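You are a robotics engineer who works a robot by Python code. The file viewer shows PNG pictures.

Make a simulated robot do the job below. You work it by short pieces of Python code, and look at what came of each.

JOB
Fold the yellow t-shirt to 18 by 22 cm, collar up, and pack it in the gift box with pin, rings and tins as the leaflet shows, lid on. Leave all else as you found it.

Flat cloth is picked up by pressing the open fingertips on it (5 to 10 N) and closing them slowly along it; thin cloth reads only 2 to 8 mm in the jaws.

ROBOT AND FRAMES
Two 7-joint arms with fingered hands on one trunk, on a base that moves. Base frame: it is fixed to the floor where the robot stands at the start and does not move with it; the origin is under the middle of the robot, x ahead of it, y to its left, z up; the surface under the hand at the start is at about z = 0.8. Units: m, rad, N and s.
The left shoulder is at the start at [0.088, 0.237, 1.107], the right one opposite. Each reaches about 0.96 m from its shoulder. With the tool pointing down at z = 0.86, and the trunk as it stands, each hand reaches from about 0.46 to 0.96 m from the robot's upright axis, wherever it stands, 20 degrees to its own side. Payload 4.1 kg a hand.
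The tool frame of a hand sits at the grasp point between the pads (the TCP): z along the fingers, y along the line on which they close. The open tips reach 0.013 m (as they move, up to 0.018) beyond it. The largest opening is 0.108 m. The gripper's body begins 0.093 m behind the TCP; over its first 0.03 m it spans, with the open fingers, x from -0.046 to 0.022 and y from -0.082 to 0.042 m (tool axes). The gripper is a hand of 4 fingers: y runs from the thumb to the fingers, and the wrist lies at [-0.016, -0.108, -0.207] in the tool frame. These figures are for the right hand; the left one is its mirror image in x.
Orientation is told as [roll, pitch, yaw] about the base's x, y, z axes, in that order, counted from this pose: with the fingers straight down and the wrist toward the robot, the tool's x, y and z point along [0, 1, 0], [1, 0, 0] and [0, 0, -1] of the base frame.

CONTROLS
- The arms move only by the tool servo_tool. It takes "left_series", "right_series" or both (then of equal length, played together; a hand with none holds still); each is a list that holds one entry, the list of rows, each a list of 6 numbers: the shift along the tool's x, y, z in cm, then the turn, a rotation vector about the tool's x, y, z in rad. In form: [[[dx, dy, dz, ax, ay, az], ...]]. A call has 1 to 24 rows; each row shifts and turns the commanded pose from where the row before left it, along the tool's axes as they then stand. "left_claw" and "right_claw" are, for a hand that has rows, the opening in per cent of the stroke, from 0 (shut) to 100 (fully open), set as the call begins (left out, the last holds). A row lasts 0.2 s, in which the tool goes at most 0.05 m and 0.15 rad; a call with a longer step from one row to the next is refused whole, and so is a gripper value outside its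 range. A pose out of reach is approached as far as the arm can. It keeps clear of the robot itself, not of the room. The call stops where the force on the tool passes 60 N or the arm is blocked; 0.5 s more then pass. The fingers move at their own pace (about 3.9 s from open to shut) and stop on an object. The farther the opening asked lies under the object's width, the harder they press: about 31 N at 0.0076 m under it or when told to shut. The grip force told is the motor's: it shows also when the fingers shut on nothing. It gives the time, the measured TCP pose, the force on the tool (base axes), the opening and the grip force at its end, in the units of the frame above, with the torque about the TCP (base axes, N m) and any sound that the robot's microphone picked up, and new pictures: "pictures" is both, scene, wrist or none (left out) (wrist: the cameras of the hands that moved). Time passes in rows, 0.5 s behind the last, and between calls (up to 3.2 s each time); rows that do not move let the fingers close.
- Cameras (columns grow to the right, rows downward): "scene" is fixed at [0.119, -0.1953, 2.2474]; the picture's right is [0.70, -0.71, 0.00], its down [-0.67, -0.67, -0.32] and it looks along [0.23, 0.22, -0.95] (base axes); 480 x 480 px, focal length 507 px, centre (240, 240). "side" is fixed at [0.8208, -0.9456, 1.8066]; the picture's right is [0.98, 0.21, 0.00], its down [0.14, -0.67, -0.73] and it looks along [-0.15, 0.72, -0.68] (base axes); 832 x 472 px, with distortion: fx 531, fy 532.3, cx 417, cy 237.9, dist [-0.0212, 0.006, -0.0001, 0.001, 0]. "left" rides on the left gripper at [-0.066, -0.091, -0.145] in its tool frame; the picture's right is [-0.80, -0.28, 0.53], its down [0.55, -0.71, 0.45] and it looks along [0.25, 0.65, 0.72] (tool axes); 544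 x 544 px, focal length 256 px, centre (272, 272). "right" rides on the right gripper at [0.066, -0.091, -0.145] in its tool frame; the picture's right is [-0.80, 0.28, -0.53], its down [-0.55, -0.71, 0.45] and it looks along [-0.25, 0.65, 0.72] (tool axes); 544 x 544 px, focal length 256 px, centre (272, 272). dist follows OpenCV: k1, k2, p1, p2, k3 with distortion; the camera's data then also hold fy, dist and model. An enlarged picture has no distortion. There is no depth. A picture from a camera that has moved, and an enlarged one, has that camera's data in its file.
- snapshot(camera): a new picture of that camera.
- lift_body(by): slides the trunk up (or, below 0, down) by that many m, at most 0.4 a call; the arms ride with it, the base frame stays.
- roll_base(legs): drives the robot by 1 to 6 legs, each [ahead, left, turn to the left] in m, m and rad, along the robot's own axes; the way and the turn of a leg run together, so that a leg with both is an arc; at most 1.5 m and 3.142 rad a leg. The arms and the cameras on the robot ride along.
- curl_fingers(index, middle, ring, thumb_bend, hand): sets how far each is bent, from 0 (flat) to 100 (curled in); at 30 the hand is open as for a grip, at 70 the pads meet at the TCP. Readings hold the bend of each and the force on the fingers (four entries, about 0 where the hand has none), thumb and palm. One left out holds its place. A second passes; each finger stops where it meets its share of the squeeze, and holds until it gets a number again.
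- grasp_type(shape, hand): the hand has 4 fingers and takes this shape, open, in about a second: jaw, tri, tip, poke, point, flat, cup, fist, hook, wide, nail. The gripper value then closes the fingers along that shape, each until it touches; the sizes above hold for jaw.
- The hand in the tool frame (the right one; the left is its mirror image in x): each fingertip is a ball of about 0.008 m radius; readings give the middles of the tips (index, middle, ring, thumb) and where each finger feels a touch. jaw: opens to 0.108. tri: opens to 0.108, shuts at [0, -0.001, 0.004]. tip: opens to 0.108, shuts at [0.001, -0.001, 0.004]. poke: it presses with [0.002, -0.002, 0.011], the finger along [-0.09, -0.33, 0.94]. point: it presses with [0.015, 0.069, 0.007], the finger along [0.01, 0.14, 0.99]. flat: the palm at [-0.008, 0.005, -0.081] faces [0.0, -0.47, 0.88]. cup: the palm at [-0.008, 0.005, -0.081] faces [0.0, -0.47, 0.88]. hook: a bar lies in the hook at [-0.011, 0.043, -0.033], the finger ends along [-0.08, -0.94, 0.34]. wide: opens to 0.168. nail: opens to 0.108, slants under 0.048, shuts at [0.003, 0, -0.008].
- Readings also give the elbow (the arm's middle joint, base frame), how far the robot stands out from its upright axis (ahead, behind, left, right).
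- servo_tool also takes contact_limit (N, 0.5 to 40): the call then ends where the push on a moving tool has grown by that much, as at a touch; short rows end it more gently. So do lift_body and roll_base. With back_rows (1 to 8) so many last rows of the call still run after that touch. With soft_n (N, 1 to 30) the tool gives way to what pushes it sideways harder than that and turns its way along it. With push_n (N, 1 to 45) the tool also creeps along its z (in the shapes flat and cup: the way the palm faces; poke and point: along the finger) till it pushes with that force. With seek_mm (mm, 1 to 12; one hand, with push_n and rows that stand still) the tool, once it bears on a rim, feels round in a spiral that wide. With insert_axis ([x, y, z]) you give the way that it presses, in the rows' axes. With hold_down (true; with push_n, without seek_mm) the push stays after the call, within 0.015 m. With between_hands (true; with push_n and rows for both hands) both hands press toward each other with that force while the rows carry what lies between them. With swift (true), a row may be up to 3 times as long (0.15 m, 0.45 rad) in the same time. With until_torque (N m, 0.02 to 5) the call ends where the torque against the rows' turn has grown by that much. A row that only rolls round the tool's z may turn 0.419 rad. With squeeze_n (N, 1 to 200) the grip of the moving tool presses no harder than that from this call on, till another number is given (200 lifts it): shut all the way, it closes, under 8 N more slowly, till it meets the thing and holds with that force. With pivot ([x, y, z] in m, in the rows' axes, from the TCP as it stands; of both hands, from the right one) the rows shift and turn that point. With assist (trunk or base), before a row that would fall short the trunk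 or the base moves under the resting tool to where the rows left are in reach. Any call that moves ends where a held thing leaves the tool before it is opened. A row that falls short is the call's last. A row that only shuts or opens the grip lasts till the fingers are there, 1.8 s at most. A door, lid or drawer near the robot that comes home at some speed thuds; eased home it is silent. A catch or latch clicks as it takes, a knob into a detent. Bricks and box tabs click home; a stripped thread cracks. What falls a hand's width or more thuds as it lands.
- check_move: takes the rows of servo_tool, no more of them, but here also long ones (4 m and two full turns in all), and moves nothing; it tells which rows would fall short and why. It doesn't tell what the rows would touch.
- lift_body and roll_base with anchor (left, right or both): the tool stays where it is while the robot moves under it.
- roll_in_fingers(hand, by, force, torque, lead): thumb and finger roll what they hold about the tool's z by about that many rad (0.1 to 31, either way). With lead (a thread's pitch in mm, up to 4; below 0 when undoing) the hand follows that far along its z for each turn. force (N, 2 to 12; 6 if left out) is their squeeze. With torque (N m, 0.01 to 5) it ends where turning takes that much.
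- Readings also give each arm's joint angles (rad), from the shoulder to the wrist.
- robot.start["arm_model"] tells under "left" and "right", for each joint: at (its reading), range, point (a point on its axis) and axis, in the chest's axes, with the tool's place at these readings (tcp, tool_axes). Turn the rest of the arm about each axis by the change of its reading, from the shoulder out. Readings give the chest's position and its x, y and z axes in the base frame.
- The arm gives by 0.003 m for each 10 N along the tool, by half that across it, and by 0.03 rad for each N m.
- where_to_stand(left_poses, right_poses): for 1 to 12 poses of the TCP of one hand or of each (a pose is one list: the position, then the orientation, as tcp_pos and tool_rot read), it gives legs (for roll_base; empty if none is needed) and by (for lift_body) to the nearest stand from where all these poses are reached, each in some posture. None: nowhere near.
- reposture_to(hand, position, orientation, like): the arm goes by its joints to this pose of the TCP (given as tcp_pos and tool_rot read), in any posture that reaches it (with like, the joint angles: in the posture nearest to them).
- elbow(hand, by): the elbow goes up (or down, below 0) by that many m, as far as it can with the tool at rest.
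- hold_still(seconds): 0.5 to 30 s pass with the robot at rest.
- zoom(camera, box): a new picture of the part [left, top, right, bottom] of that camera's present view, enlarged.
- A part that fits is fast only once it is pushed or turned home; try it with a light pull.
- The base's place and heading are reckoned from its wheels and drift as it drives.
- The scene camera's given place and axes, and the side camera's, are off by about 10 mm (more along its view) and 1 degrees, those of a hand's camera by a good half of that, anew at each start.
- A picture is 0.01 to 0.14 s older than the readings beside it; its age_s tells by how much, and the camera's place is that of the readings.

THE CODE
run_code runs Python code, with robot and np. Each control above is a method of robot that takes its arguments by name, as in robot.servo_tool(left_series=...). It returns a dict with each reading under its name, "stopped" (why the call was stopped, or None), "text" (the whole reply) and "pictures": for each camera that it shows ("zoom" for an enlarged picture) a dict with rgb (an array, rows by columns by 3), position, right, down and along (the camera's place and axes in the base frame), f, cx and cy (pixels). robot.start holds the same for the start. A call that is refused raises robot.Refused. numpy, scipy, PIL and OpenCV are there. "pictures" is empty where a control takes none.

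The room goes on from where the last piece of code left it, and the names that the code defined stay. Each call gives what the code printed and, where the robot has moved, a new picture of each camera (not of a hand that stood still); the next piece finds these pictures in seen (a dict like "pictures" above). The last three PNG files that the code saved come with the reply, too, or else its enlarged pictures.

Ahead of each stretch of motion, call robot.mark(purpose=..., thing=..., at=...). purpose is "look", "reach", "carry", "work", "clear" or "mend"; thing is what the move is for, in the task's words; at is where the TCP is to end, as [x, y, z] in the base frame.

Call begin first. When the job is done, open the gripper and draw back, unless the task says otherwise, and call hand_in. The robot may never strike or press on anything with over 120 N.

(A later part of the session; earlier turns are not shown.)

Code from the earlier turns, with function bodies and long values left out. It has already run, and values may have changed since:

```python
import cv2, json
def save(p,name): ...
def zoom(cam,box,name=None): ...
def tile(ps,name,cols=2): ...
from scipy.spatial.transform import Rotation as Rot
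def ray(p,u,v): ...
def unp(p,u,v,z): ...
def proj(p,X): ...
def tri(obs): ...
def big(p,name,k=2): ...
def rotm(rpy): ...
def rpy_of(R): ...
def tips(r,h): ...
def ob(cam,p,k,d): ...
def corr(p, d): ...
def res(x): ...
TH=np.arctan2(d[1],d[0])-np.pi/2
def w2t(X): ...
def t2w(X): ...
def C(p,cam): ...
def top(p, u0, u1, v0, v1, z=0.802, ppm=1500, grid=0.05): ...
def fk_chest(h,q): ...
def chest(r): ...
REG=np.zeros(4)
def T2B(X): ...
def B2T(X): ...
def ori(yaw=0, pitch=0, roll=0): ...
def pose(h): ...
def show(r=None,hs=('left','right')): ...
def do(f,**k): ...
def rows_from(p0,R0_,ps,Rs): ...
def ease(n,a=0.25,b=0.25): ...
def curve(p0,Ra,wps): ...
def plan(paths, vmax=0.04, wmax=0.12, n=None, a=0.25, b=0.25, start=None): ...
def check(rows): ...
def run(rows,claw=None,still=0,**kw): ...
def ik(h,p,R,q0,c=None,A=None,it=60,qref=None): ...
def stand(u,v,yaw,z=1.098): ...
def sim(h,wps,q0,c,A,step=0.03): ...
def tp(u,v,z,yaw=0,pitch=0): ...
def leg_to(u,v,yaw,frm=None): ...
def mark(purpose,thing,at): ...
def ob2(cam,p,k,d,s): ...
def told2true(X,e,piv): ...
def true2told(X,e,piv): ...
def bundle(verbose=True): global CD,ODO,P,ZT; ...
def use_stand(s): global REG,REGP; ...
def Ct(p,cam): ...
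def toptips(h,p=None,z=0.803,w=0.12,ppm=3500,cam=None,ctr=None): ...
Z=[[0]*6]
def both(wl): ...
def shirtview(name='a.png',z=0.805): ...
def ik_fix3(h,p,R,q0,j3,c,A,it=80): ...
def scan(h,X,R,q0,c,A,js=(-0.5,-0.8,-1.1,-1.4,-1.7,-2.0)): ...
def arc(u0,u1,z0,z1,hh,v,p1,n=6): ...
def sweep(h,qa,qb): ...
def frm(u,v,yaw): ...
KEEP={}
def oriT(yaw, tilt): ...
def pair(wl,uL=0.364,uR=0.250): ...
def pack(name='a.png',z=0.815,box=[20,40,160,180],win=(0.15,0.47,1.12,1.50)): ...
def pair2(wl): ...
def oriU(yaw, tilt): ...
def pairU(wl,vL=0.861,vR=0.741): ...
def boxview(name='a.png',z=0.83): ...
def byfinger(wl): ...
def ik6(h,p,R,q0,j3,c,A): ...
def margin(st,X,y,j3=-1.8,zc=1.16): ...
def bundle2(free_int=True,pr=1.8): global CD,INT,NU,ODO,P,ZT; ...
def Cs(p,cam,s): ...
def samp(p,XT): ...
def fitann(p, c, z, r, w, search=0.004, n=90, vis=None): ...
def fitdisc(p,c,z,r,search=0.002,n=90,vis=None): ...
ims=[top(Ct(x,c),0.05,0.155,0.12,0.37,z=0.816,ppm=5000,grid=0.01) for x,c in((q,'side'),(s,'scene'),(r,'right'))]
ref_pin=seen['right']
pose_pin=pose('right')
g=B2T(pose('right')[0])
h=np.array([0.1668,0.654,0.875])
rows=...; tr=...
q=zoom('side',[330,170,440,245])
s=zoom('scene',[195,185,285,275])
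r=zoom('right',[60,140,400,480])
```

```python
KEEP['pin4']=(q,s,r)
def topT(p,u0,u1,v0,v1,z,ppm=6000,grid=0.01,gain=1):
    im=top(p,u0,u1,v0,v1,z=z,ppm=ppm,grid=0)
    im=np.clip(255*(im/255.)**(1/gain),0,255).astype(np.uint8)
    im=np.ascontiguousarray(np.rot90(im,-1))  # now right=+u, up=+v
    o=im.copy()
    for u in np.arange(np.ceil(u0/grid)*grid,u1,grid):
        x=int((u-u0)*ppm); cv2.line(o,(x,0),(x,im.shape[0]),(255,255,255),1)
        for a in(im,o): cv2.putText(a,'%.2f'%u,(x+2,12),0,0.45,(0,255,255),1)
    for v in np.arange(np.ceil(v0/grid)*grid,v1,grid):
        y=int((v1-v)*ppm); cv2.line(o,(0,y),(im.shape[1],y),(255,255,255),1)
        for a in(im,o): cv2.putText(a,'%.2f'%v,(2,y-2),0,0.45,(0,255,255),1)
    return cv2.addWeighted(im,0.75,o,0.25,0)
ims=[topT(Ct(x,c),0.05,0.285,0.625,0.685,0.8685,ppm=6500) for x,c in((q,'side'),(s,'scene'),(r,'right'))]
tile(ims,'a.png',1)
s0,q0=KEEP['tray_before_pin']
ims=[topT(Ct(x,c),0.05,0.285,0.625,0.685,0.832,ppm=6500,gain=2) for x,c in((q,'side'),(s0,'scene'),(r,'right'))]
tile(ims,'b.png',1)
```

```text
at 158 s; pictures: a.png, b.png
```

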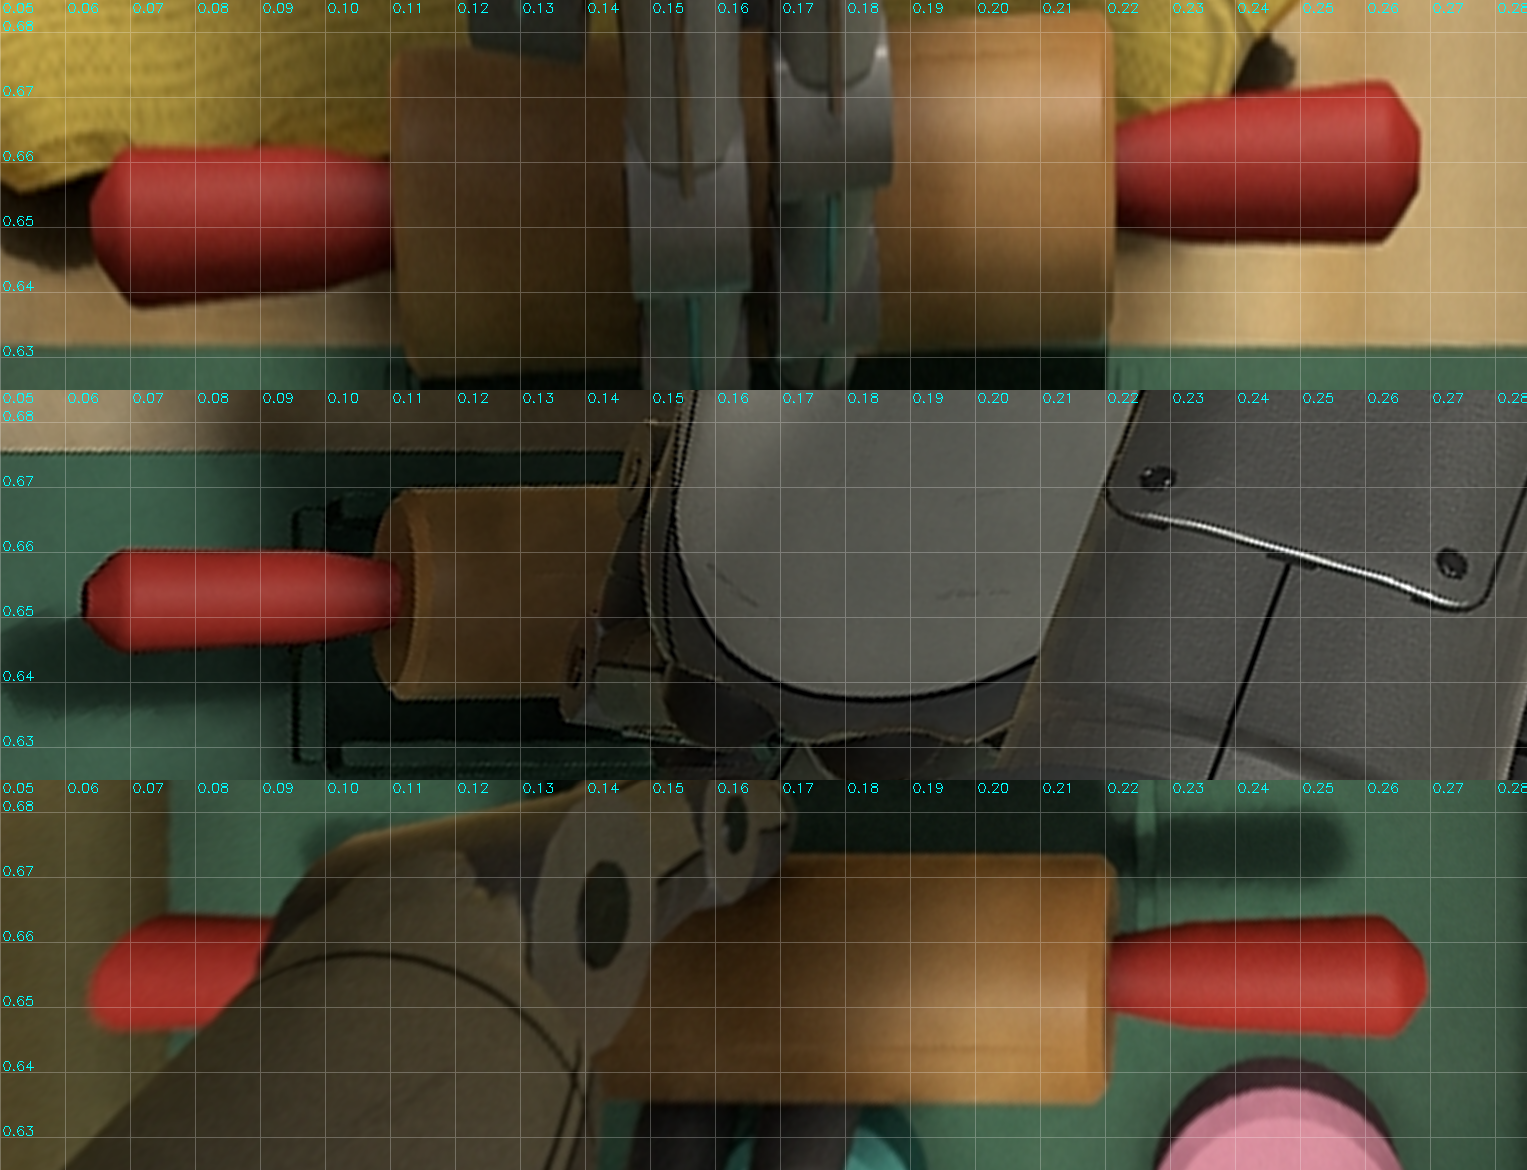

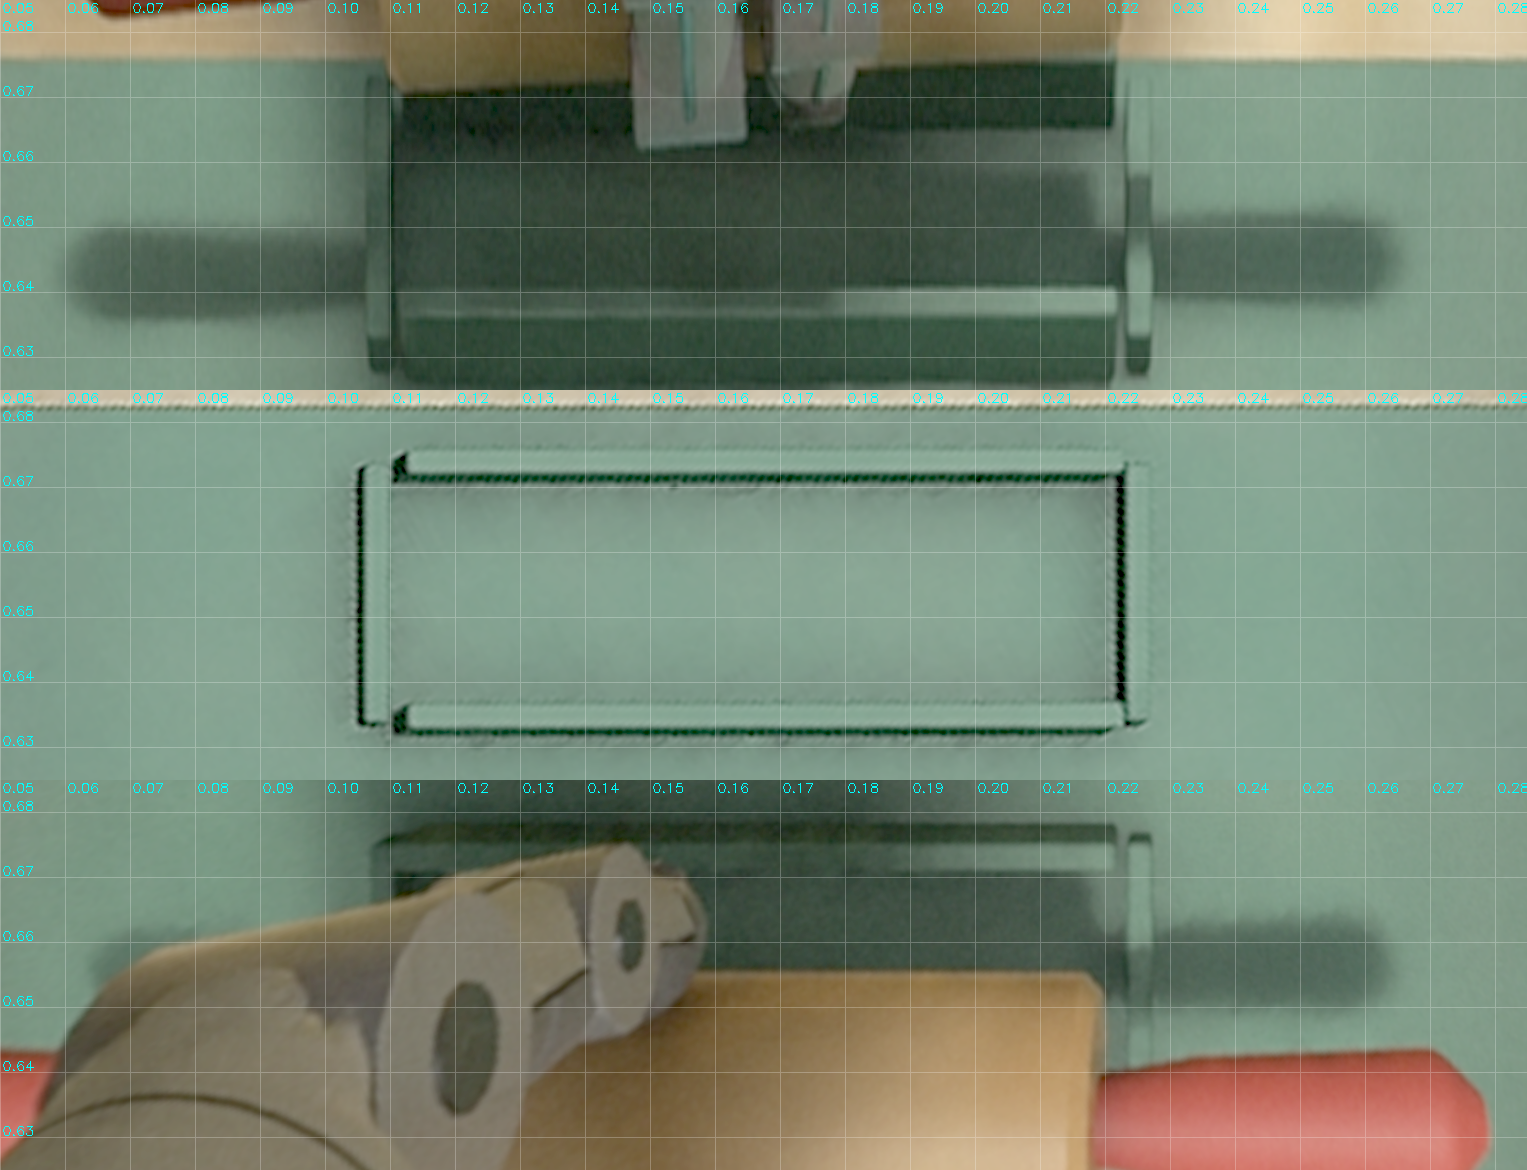

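```python
def rotT(rv):
    # a rotation given in table axes, as a matrix in told base axes
    Rz=Rot.from_euler('z',TH+REG[3]).as_matrix()
    return Rz@Rot.from_rotvec(rv).as_matrix()@Rz.T
p,R=pose('right'); c=B2T(p)
R2=rotT([0,0.03,-0.016])@R
g=c+[0.001,-0.001,-0.0275]
mark('carry','rolling pin',T2B(g))
rows,tr=plan({'right':[(T2B(c+[0.001,-0.001,-0.012]),R2),(T2B(g),R2)]},n=6,a=0.2,b=0.4)
r=run(rows,contact_limit=6); show(hs=('right',)); print(r['right_fingertips'],r.get('right_touch'))
q=zoom('side',[330,170,440,245]); s=zoom('scene',[195,185,285,275]); r=zoom('right',[60,140,400,480])
ims=[topT(Ct(x,c_),0.05,0.285,0.625,0.685,0.841,ppm=6500,gain=1.5) for x,c_ in((q,'side'),(s,'scene'),(r,'right'))]
tile(ims,'a.png',1); tile([q,r],'b.png',2)
```

```text
t 160.7 stopped stopped in row 6 (right hand): the force on the tool changed by as much as was asked; the commanded pose now lies on the row's line, as far along as the tool got {}
  right T [0.1667 0.6525 0.848 ] rpy [-0.026 -0.007 -1.583] F [-1.1, 0.6, 2.2] open 0.0274 grip 5.1 ff [1.4, 4.8, 0.1, 0.0, 4.6, 0.1]
[[0.0097, 0.021, 0.0039], [-0.01, 0.0194, 0.0052], [-0.027, -0.0047, -0.0693], [-0.0009, -0.023, 0.0026]] [[0.0095, 0.015, 0.0037], [-0.0088, 0.0157, 0.0068], None, [-0.0013, -0.0174, 0.0023]]
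at 161 s; pictures: scene, right, side, a.png, b.png
```

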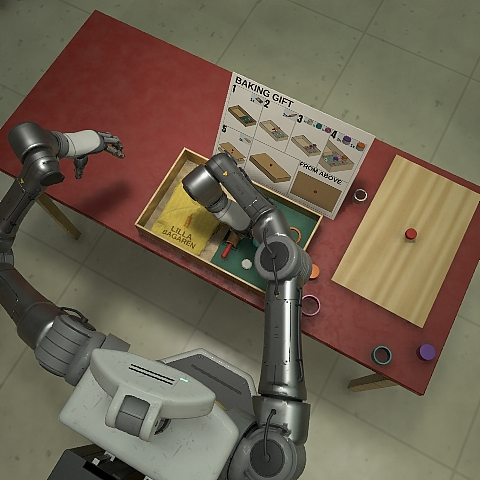

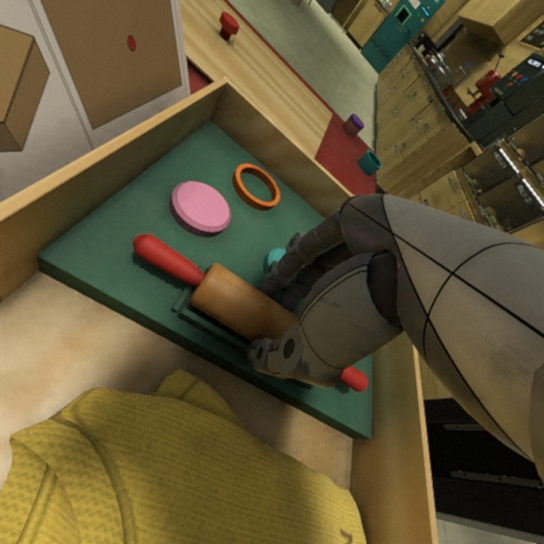

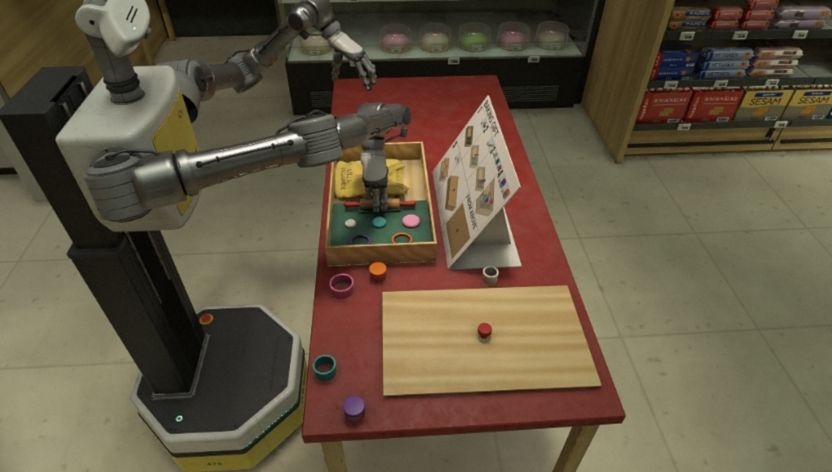

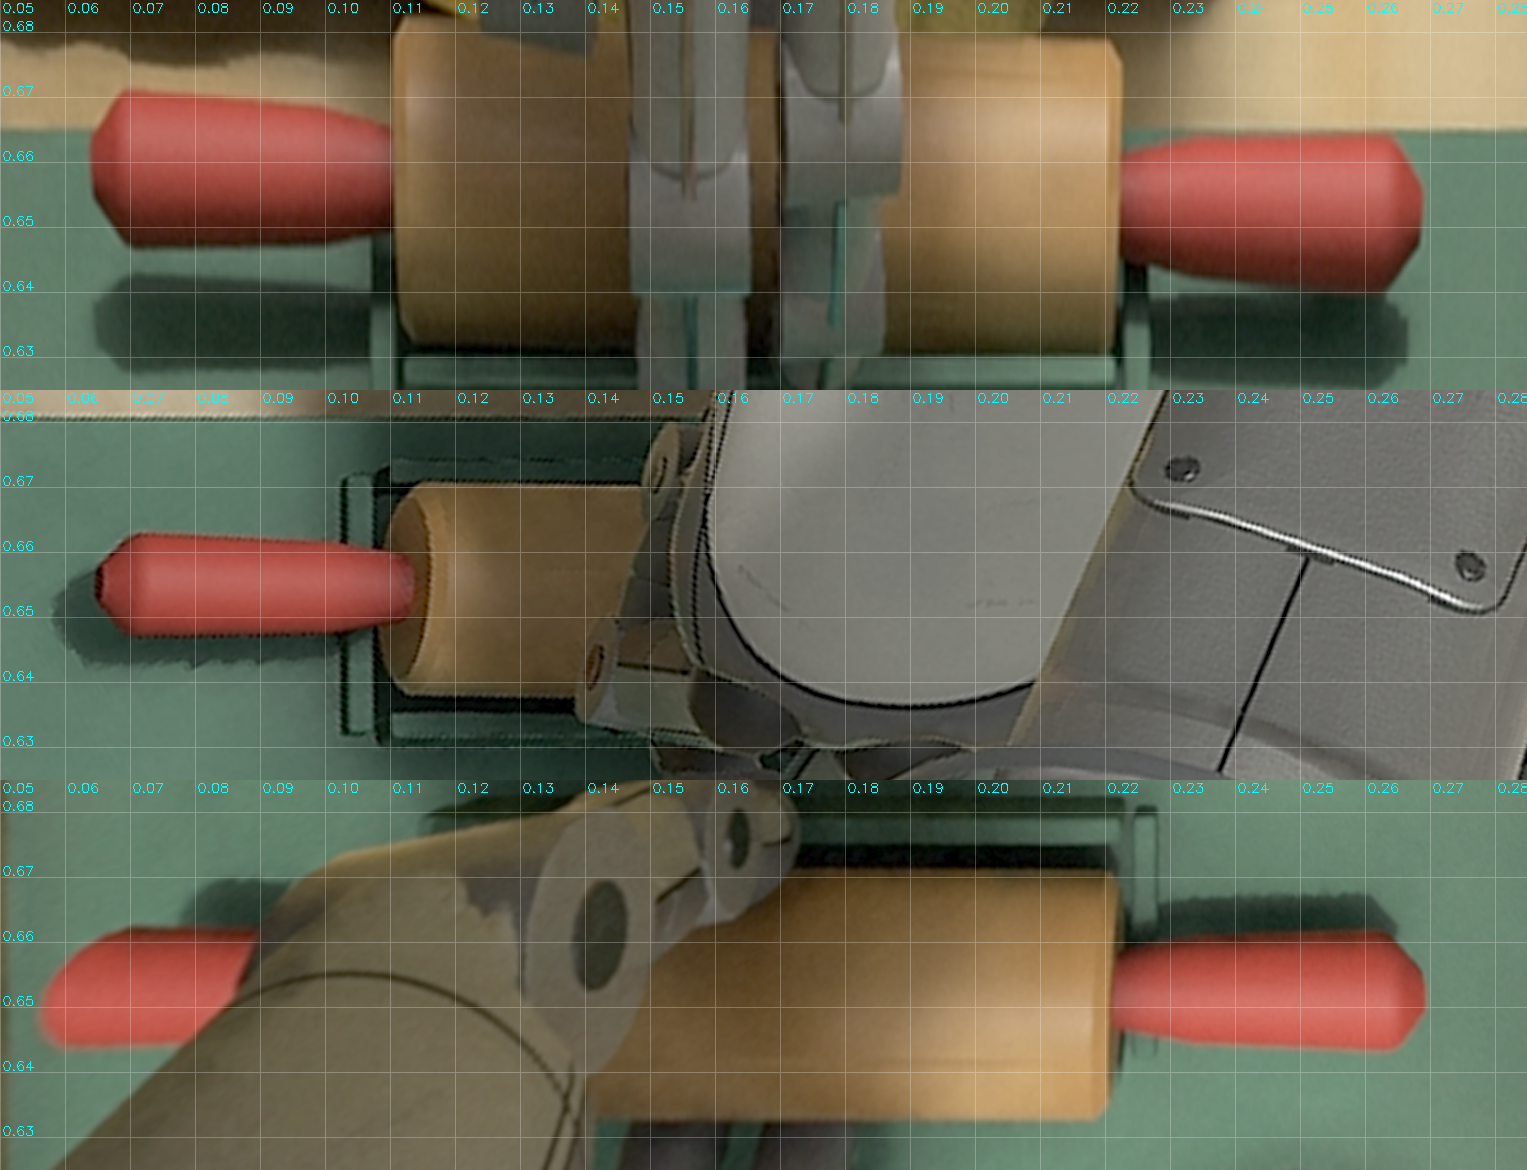

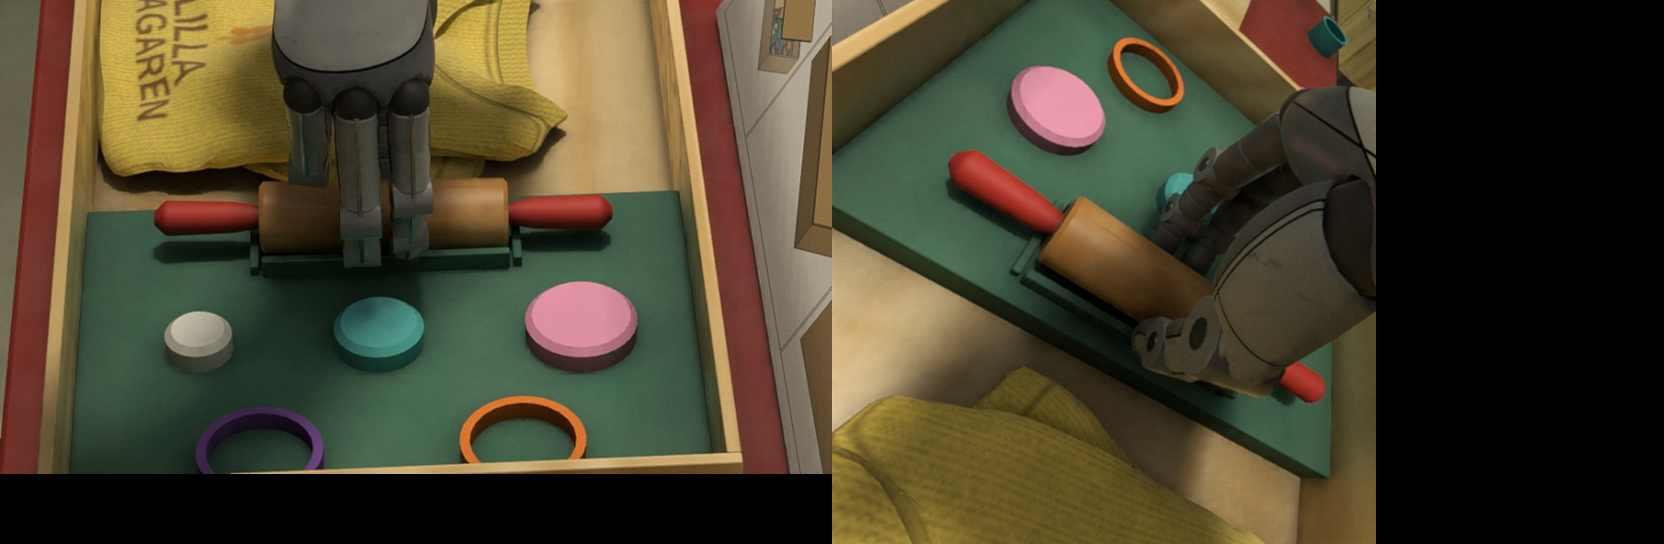

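```python
p,R=pose('right'); c=B2T(p)
mark('clear','rolling pin',T2B(c+[0,0,0.03]))
r=run({'right':Z},claw=40); show(hs=('right',)); print(r['right_fingertips'])
q=zoom('side',[330,170,440,245]); s=zoom('scene',[195,185,285,275]); r=zoom('right',[60,140,400,480]); r2=zoom('right',[0,244,400,544])
ims=[topT(Ct(x,c_),0.05,0.285,0.625,0.685,0.841,ppm=6500,gain=1.5) for x,c_ in((q,'side'),(s,'scene'),(r,'right'))]
tile(ims,'a.png',1)
save(topT(Ct(r2,'right'),0.02,0.30,0.66,0.80,0.812,ppm=5000,gain=1.3),'b.png')
r3=zoom('right',[120,340,280,460]); big(r3,'c.png',2)
```

```text
t 162.2 stopped None {}
  right T [0.1667 0.6523 0.8477] rpy [-0.026 -0.007 -1.583] F [-0.8, 0.0, 1.2] open 0.0438 grip 0.0 ff [0.0, 0.0, 0.0, 0.1, 0.1, 0.2]
[[0.0097, 0.0282, 0.0045], [-0.0102, 0.0283, 0.0045], [-0.0267, -0.0068, -0.0602], [-0.0034, -0.0314, 0.0027]]
at 162 s; pictures: scene, right, side, a.png, b.png, c.png
```

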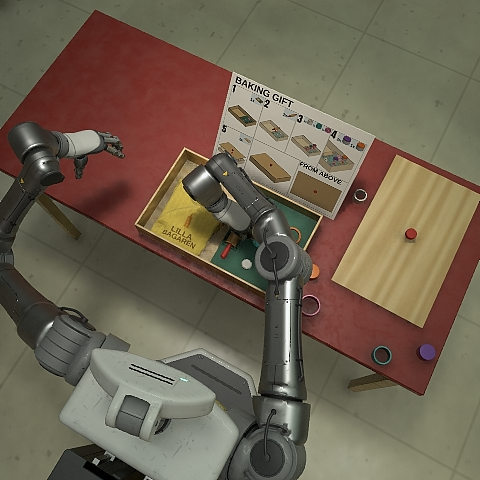

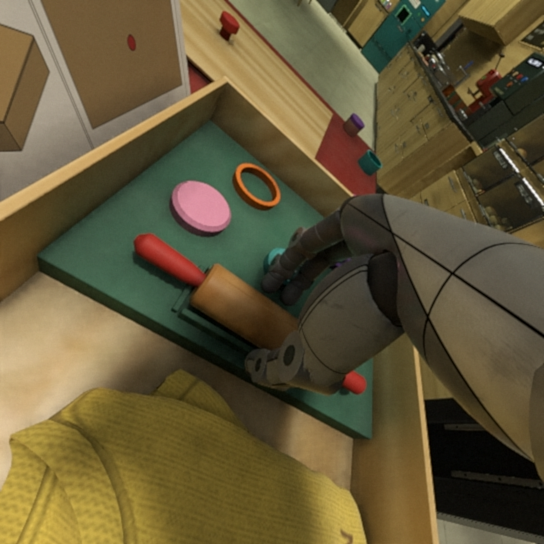

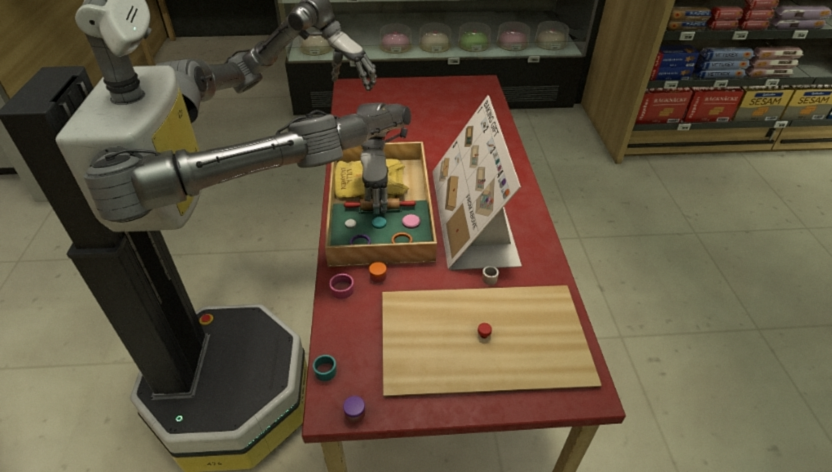

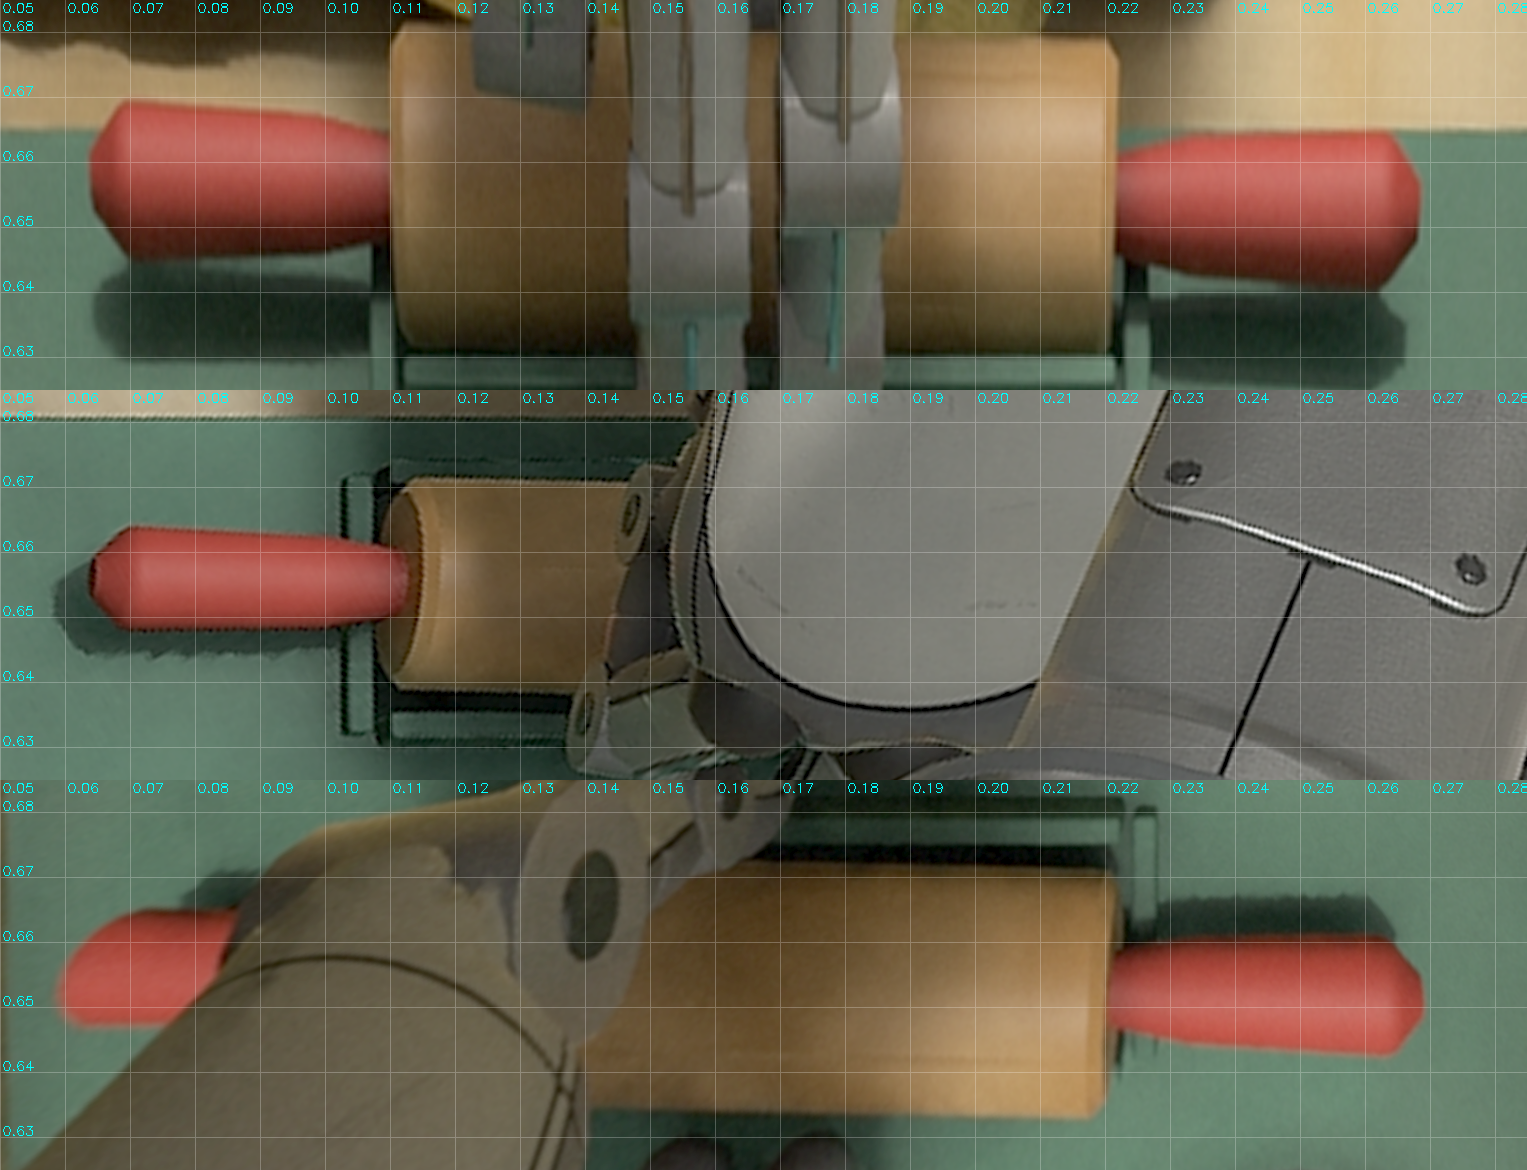

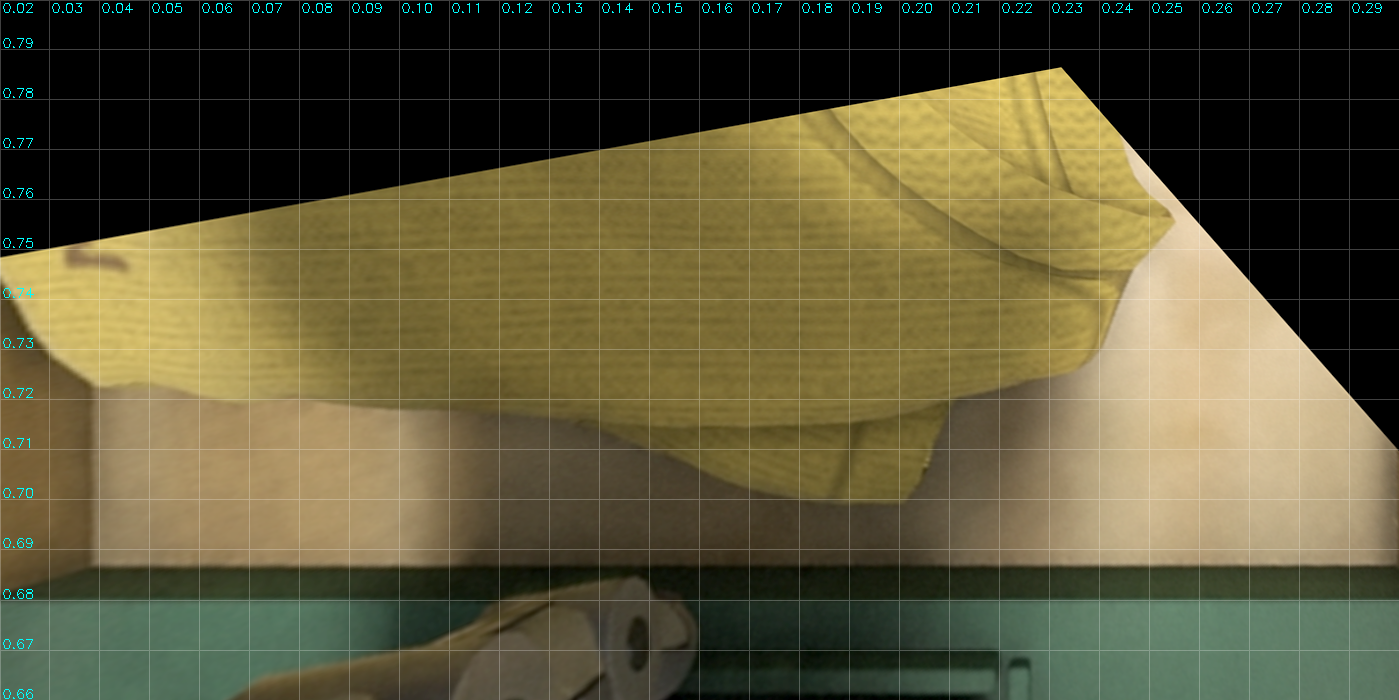

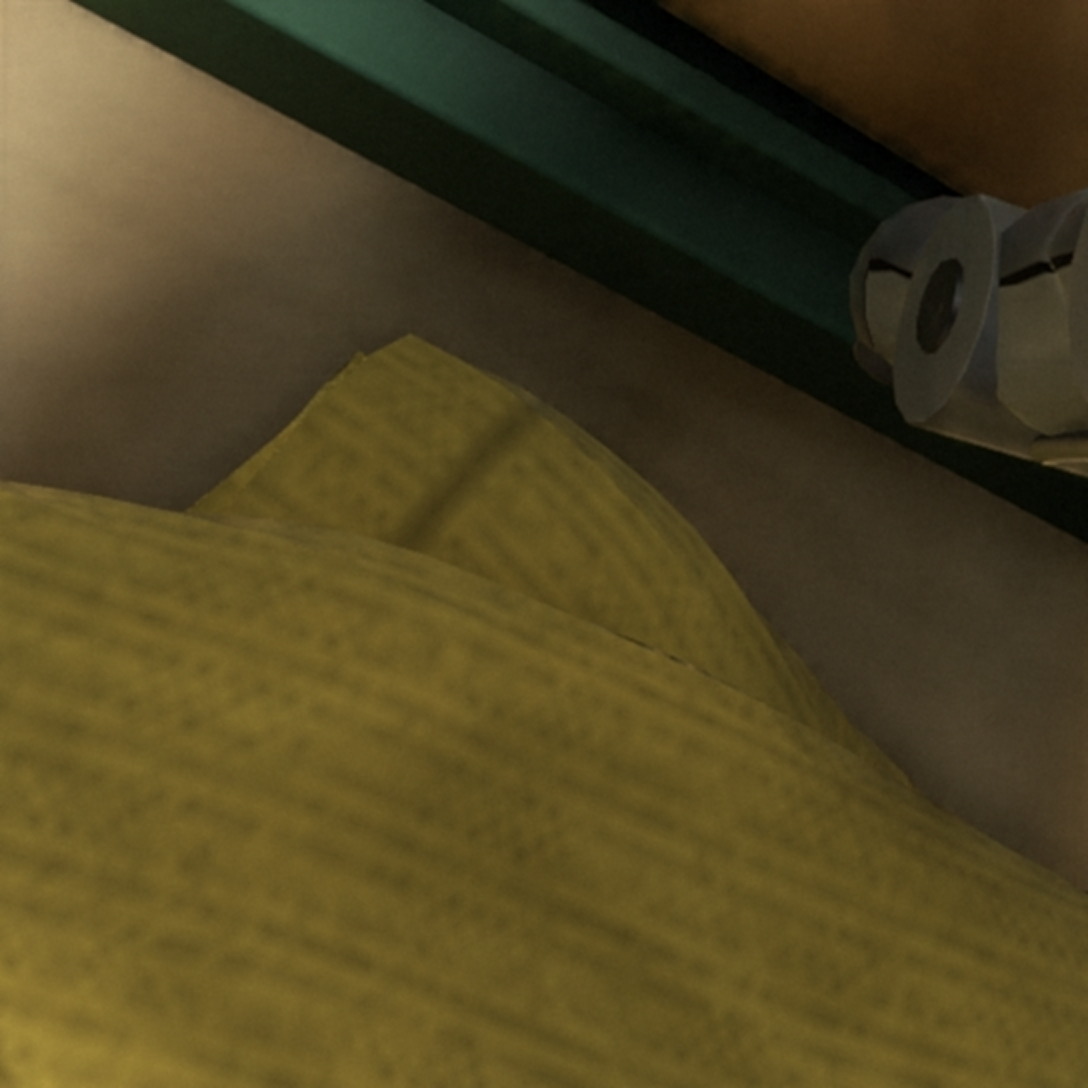

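```python
def toolplane(p,P_,R_,x=0.0,y0=-0.11,y1=0.09,z0=-0.13,z1=0.025,ppm=4000):
    W=int((y1-y0)*ppm);H=int((z1-z0)*ppm)
    yy,zz=np.meshgrid(y0+(np.arange(W)+.5)/ppm,z0+(np.arange(H)+.5)/ppm)
    X=t2w(B2T(P_+np.stack([np.full(yy.size,x),yy.ravel(),zz.ravel()],1)@R_.T))
    q=proj(p,X).reshape(H,W,2).astype(np.float32)-0.5
    im=cv2.remap(np.ascontiguousarray(p['rgb']),q[...,0],q[...,1],cv2.INTER_CUBIC)
    im=np.clip(255*(im/255.)**(1/1.5),0,255).astype(np.uint8); o=im.copy()
    for y in np.arange(np.ceil(y0/.01)*.01,y1,.01):
        a=int((y-y0)*ppm); cv2.line(o,(a,0),(a,H),(255,255,255),1)
        for m in(im,o): cv2.putText(m,'%d'%round(y*100),(a+2,12),0,0.45,(0,255,255),1)
    for z in np.arange(np.ceil(z0/.01)*.01,z1,.01):
        a=int((z-z0)*ppm); cv2.line(o,(0,a),(W,a),(255,255,255),1)
        for m in(im,o): cv2.putText(m,'%d'%round(z*100),(2,a-2),0,0.45,(0,255,255),1)
    return cv2.addWeighted(im,0.75,o,0.25,0)
ql=zoom('side',[300,10,410,100])
Pl,Rl=pose('left')
a=toolplane(Ct(ql,'side'),Pl,Rl,x=0.007)
Pp,Rp=pose_pin
b=toolplane(Ct(KEEP['pin3'][0],'side'),Pp,Rp,x=-0.035)
c=toolplane(Ct(KEEP['pin3'][0],'side'),Pp,Rp,x=-0.009)
tile([a,ql,b,c],'a.png',2)
```

```text
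at 162 s; pictures: a.png
```

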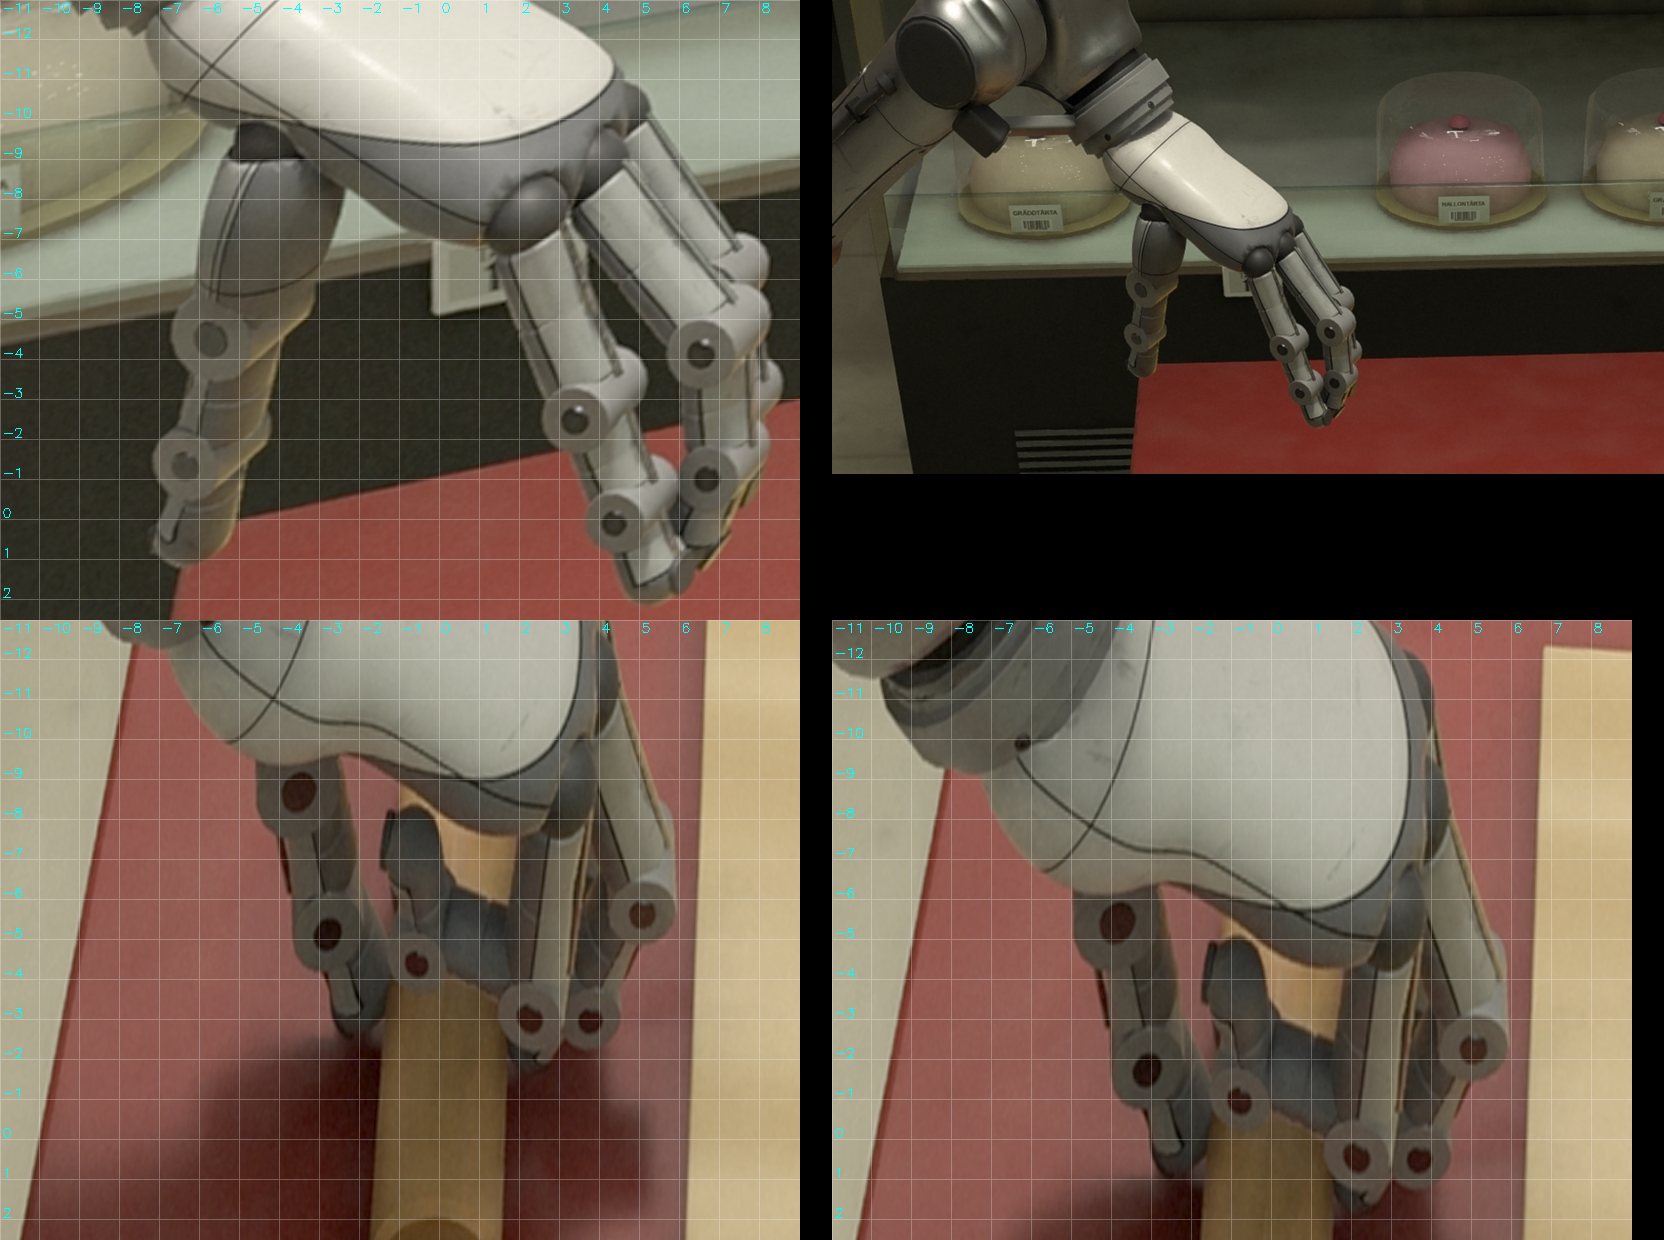

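```python
TH_T=np.array([-0.0071,-0.0608,0.002])
def thumb_at(X,yaw,tilt):
    R=ori(yaw)@Rot.from_rotvec([-tilt,0,0]).as_matrix()
    return T2B(X)-R@TH_T,R
P2,R2=thumb_at([0.189,0.6955,0.845],-1.5,0.35)
print('fingers',B2T(P2+R2@np.array([0.0104,0.061,0.004])))
print([j['range'] for j in robot.start['arm_model']['right']['joints']] if 'joints' in robot.start['arm_model']['right'] else robot.start['arm_model']['right'])
rows,tr=plan({'right':[thumb_at([0.180,0.712,0.858],-1.56,0.12),thumb_at([0.189,0.6955,0.845],-1.5,0.35),thumb_at([0.189,0.6955,0.8145],-1.5,0.35),thumb_at([0.189,0.716,0.8145],-1.5,0.35)]},n=14)
check(rows)
```

```text
fingers [0.2146 0.5819 0.8849]
{'at': [1.10497, 1.15995, -0.49602, 1.86663, -1.97152, 1.65667, -2.36667], 'range': [[-1.15192, 2.96706], [-0.40143, 2.56563], [-2.56563, 2.56563], [0.03491, 2.51327], [-2.86234, 2.86234], [-2.00713, 2.00713], [-3.00197, 3.00197]], 'point': [[0.0655, -0.1657, 0.0006], [0.0849, -0.2358, 0.0121], [0.1519, -0.3289, 0.0059], [0.3307, -0.531, 0.0075], [0.4092, -0.4774, 0.0634], [0.4884, -0.2745, 0.1482], [0.5218, -0.2745, 0.1045]], 'axis': [[-0.0012, -0.9554, 0.2955], [-0.4458, -0.264, -0.8554], [0.5831, -0.8106, -0.0537], [-0.3852, -0.3341, 0.8602], [0.5142, 0.6964, 0.5007], [-0.5554, 0.7152, -0.4243], [0.607, -0.0001, -0.7947]], 'slides': [False, False, False, False, False, False, False], 'tcp': [0.598, -0.2583, -0.0581], 'tool_axes': [[0.0008, 1.0, 0.0005], [1.0, -0.0008, 0.0066], [0.0066, 0.0005, -1.0]]}
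["right hand would fall short: row 5, 6, 7, 8, 10, 11, 12, 13, 14 (row 5: the arm would meet the robot's body; short by 0.005 m and 0.052 rad; no clear posture reaches the last pose from here; it does with the base 0.071 m ahead and 0.071 to the left; it does with the tool turned by [0.506, 0.157, 0.0] rad about the base axes; with assist the robot looks for a place from which the rows are in reach)", 'right fingertips at the last pose, as now bent (base frame): [[0.521, 0.12, 0.843], [0.502, 0.114, 0.843], [0.469, 0.162, 0.891], [0.491, 0.17, 0.824]]']
at 162 s; pictures: scene, side
```

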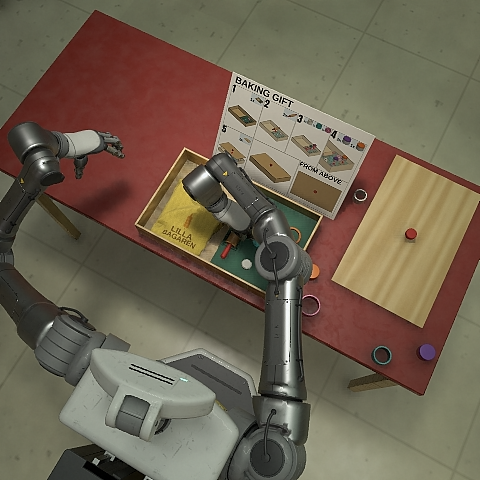

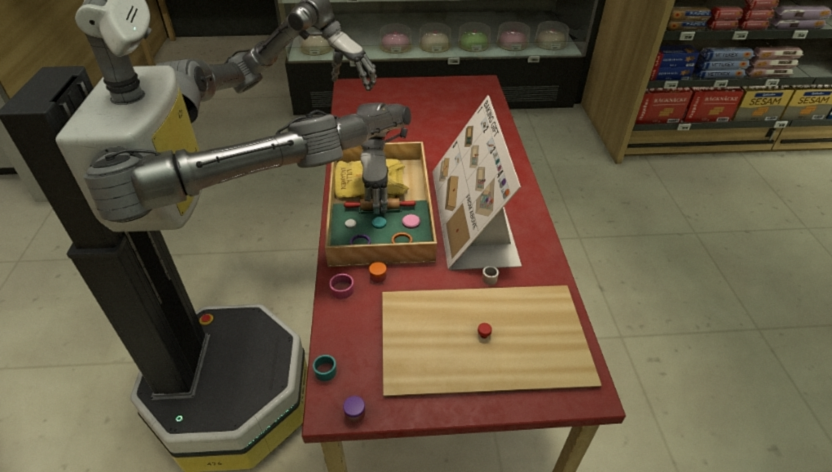

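```python
for yaw in(-1.25,-1.05,-0.85):
    rows,tr=plan({'right':[thumb_at([0.180,0.708,0.862],-1.45,0.10),thumb_at([0.189,0.6965,0.845],yaw,0.35),thumb_at([0.189,0.6965,0.8145],yaw,0.35),thumb_at([0.189,0.718,0.8145],yaw,0.35)]},n=14)
    print(yaw); check(rows)
```

```text
-1.25
["right hand would fall short: row 9, 11, 12, 13, 14 (row 9: the arm would meet the robot's body; short by 0.002 m and 0.052 rad; no clear posture reaches the last pose from here; it does with the base 0.071 m ahead and 0.071 to the left; it does with the tool turned by [0.244, -0.052, 0.07] rad about the base axes; with assist the robot looks for a place from which the rows are in reach)", 'right fingertips at the last pose, as now bent (base frame): [[0.538, 0.135, 0.843], [0.521, 0.124, 0.843], [0.477, 0.162, 0.891], [0.497, 0.176, 0.824]]']
-1.05
["right hand would fall short: row 13 (row 13: the arm would meet the robot's body; short by 0.009 m and 0.0 rad; the last pose is in reach with the trunk moved by -0.1 m; with assist the robot looks for a place from which the rows are in reach)", 'right fingertips at the last pose, as now bent (base frame): [[0.549, 0.148, 0.843], [0.534, 0.134, 0.843], [0.484, 0.163, 0.891], [0.501, 0.18, 0.824]]']
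-0.85
['every row is in reach', 'right fingertips at the last pose, as now bent (base frame): [[0.558, 0.163, 0.843], [0.546, 0.147, 0.843], [0.491, 0.164, 0.891], [0.504, 0.185, 0.824]]']
at 162 s; pictures: scene, side
```

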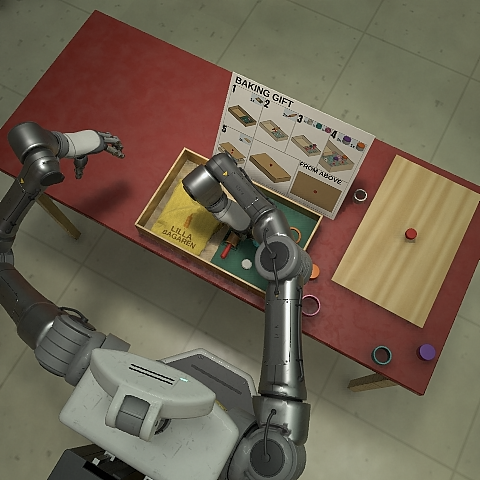

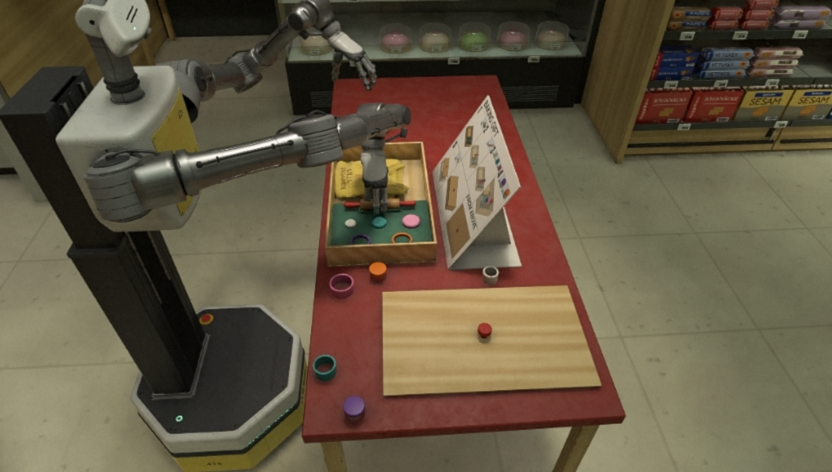

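```python
YW,TL=-0.85,0.42
W=[thumb_at([0.176,0.710,0.868],-1.45,0.10),thumb_at([0.186,0.700,0.862],-1.05,0.32),thumb_at([0.189,0.6965,0.842],YW,TL)]
rows,tr=plan({'right':W+[thumb_at([0.189,0.6965,0.8145],YW,TL),thumb_at([0.189,0.72,0.8145],YW,TL)]},n=16)
t=robot.check_move(right_series=[rows['right']])['text'].split('\n')[0]; print(t)
if t.startswith('every'):
    mark('reach','yellow t-shirt',thumb_at([0.189,0.6965,0.8145],YW,TL)[0])
    rows,tr=plan({'right':W},n=10,a=0.15,b=0.3)
    r=run(rows,claw=100); show(hs=('right',)); print(B2T(tips(r,'right')))
    q=zoom('side',[330,160,440,235]); r2=zoom('right',[120,250,360,490])
    tile([q,r2],'a.png',2)
```

```text
right hand would fall short: row 16 (row 16: the arm would meet the robot's body; short by 0.009 m and 0.0 rad; another posture of the arm reaches the last pose; with assist the robot looks for a place from which the rows are in reach)
at 162 s; pictures: scene, side
```

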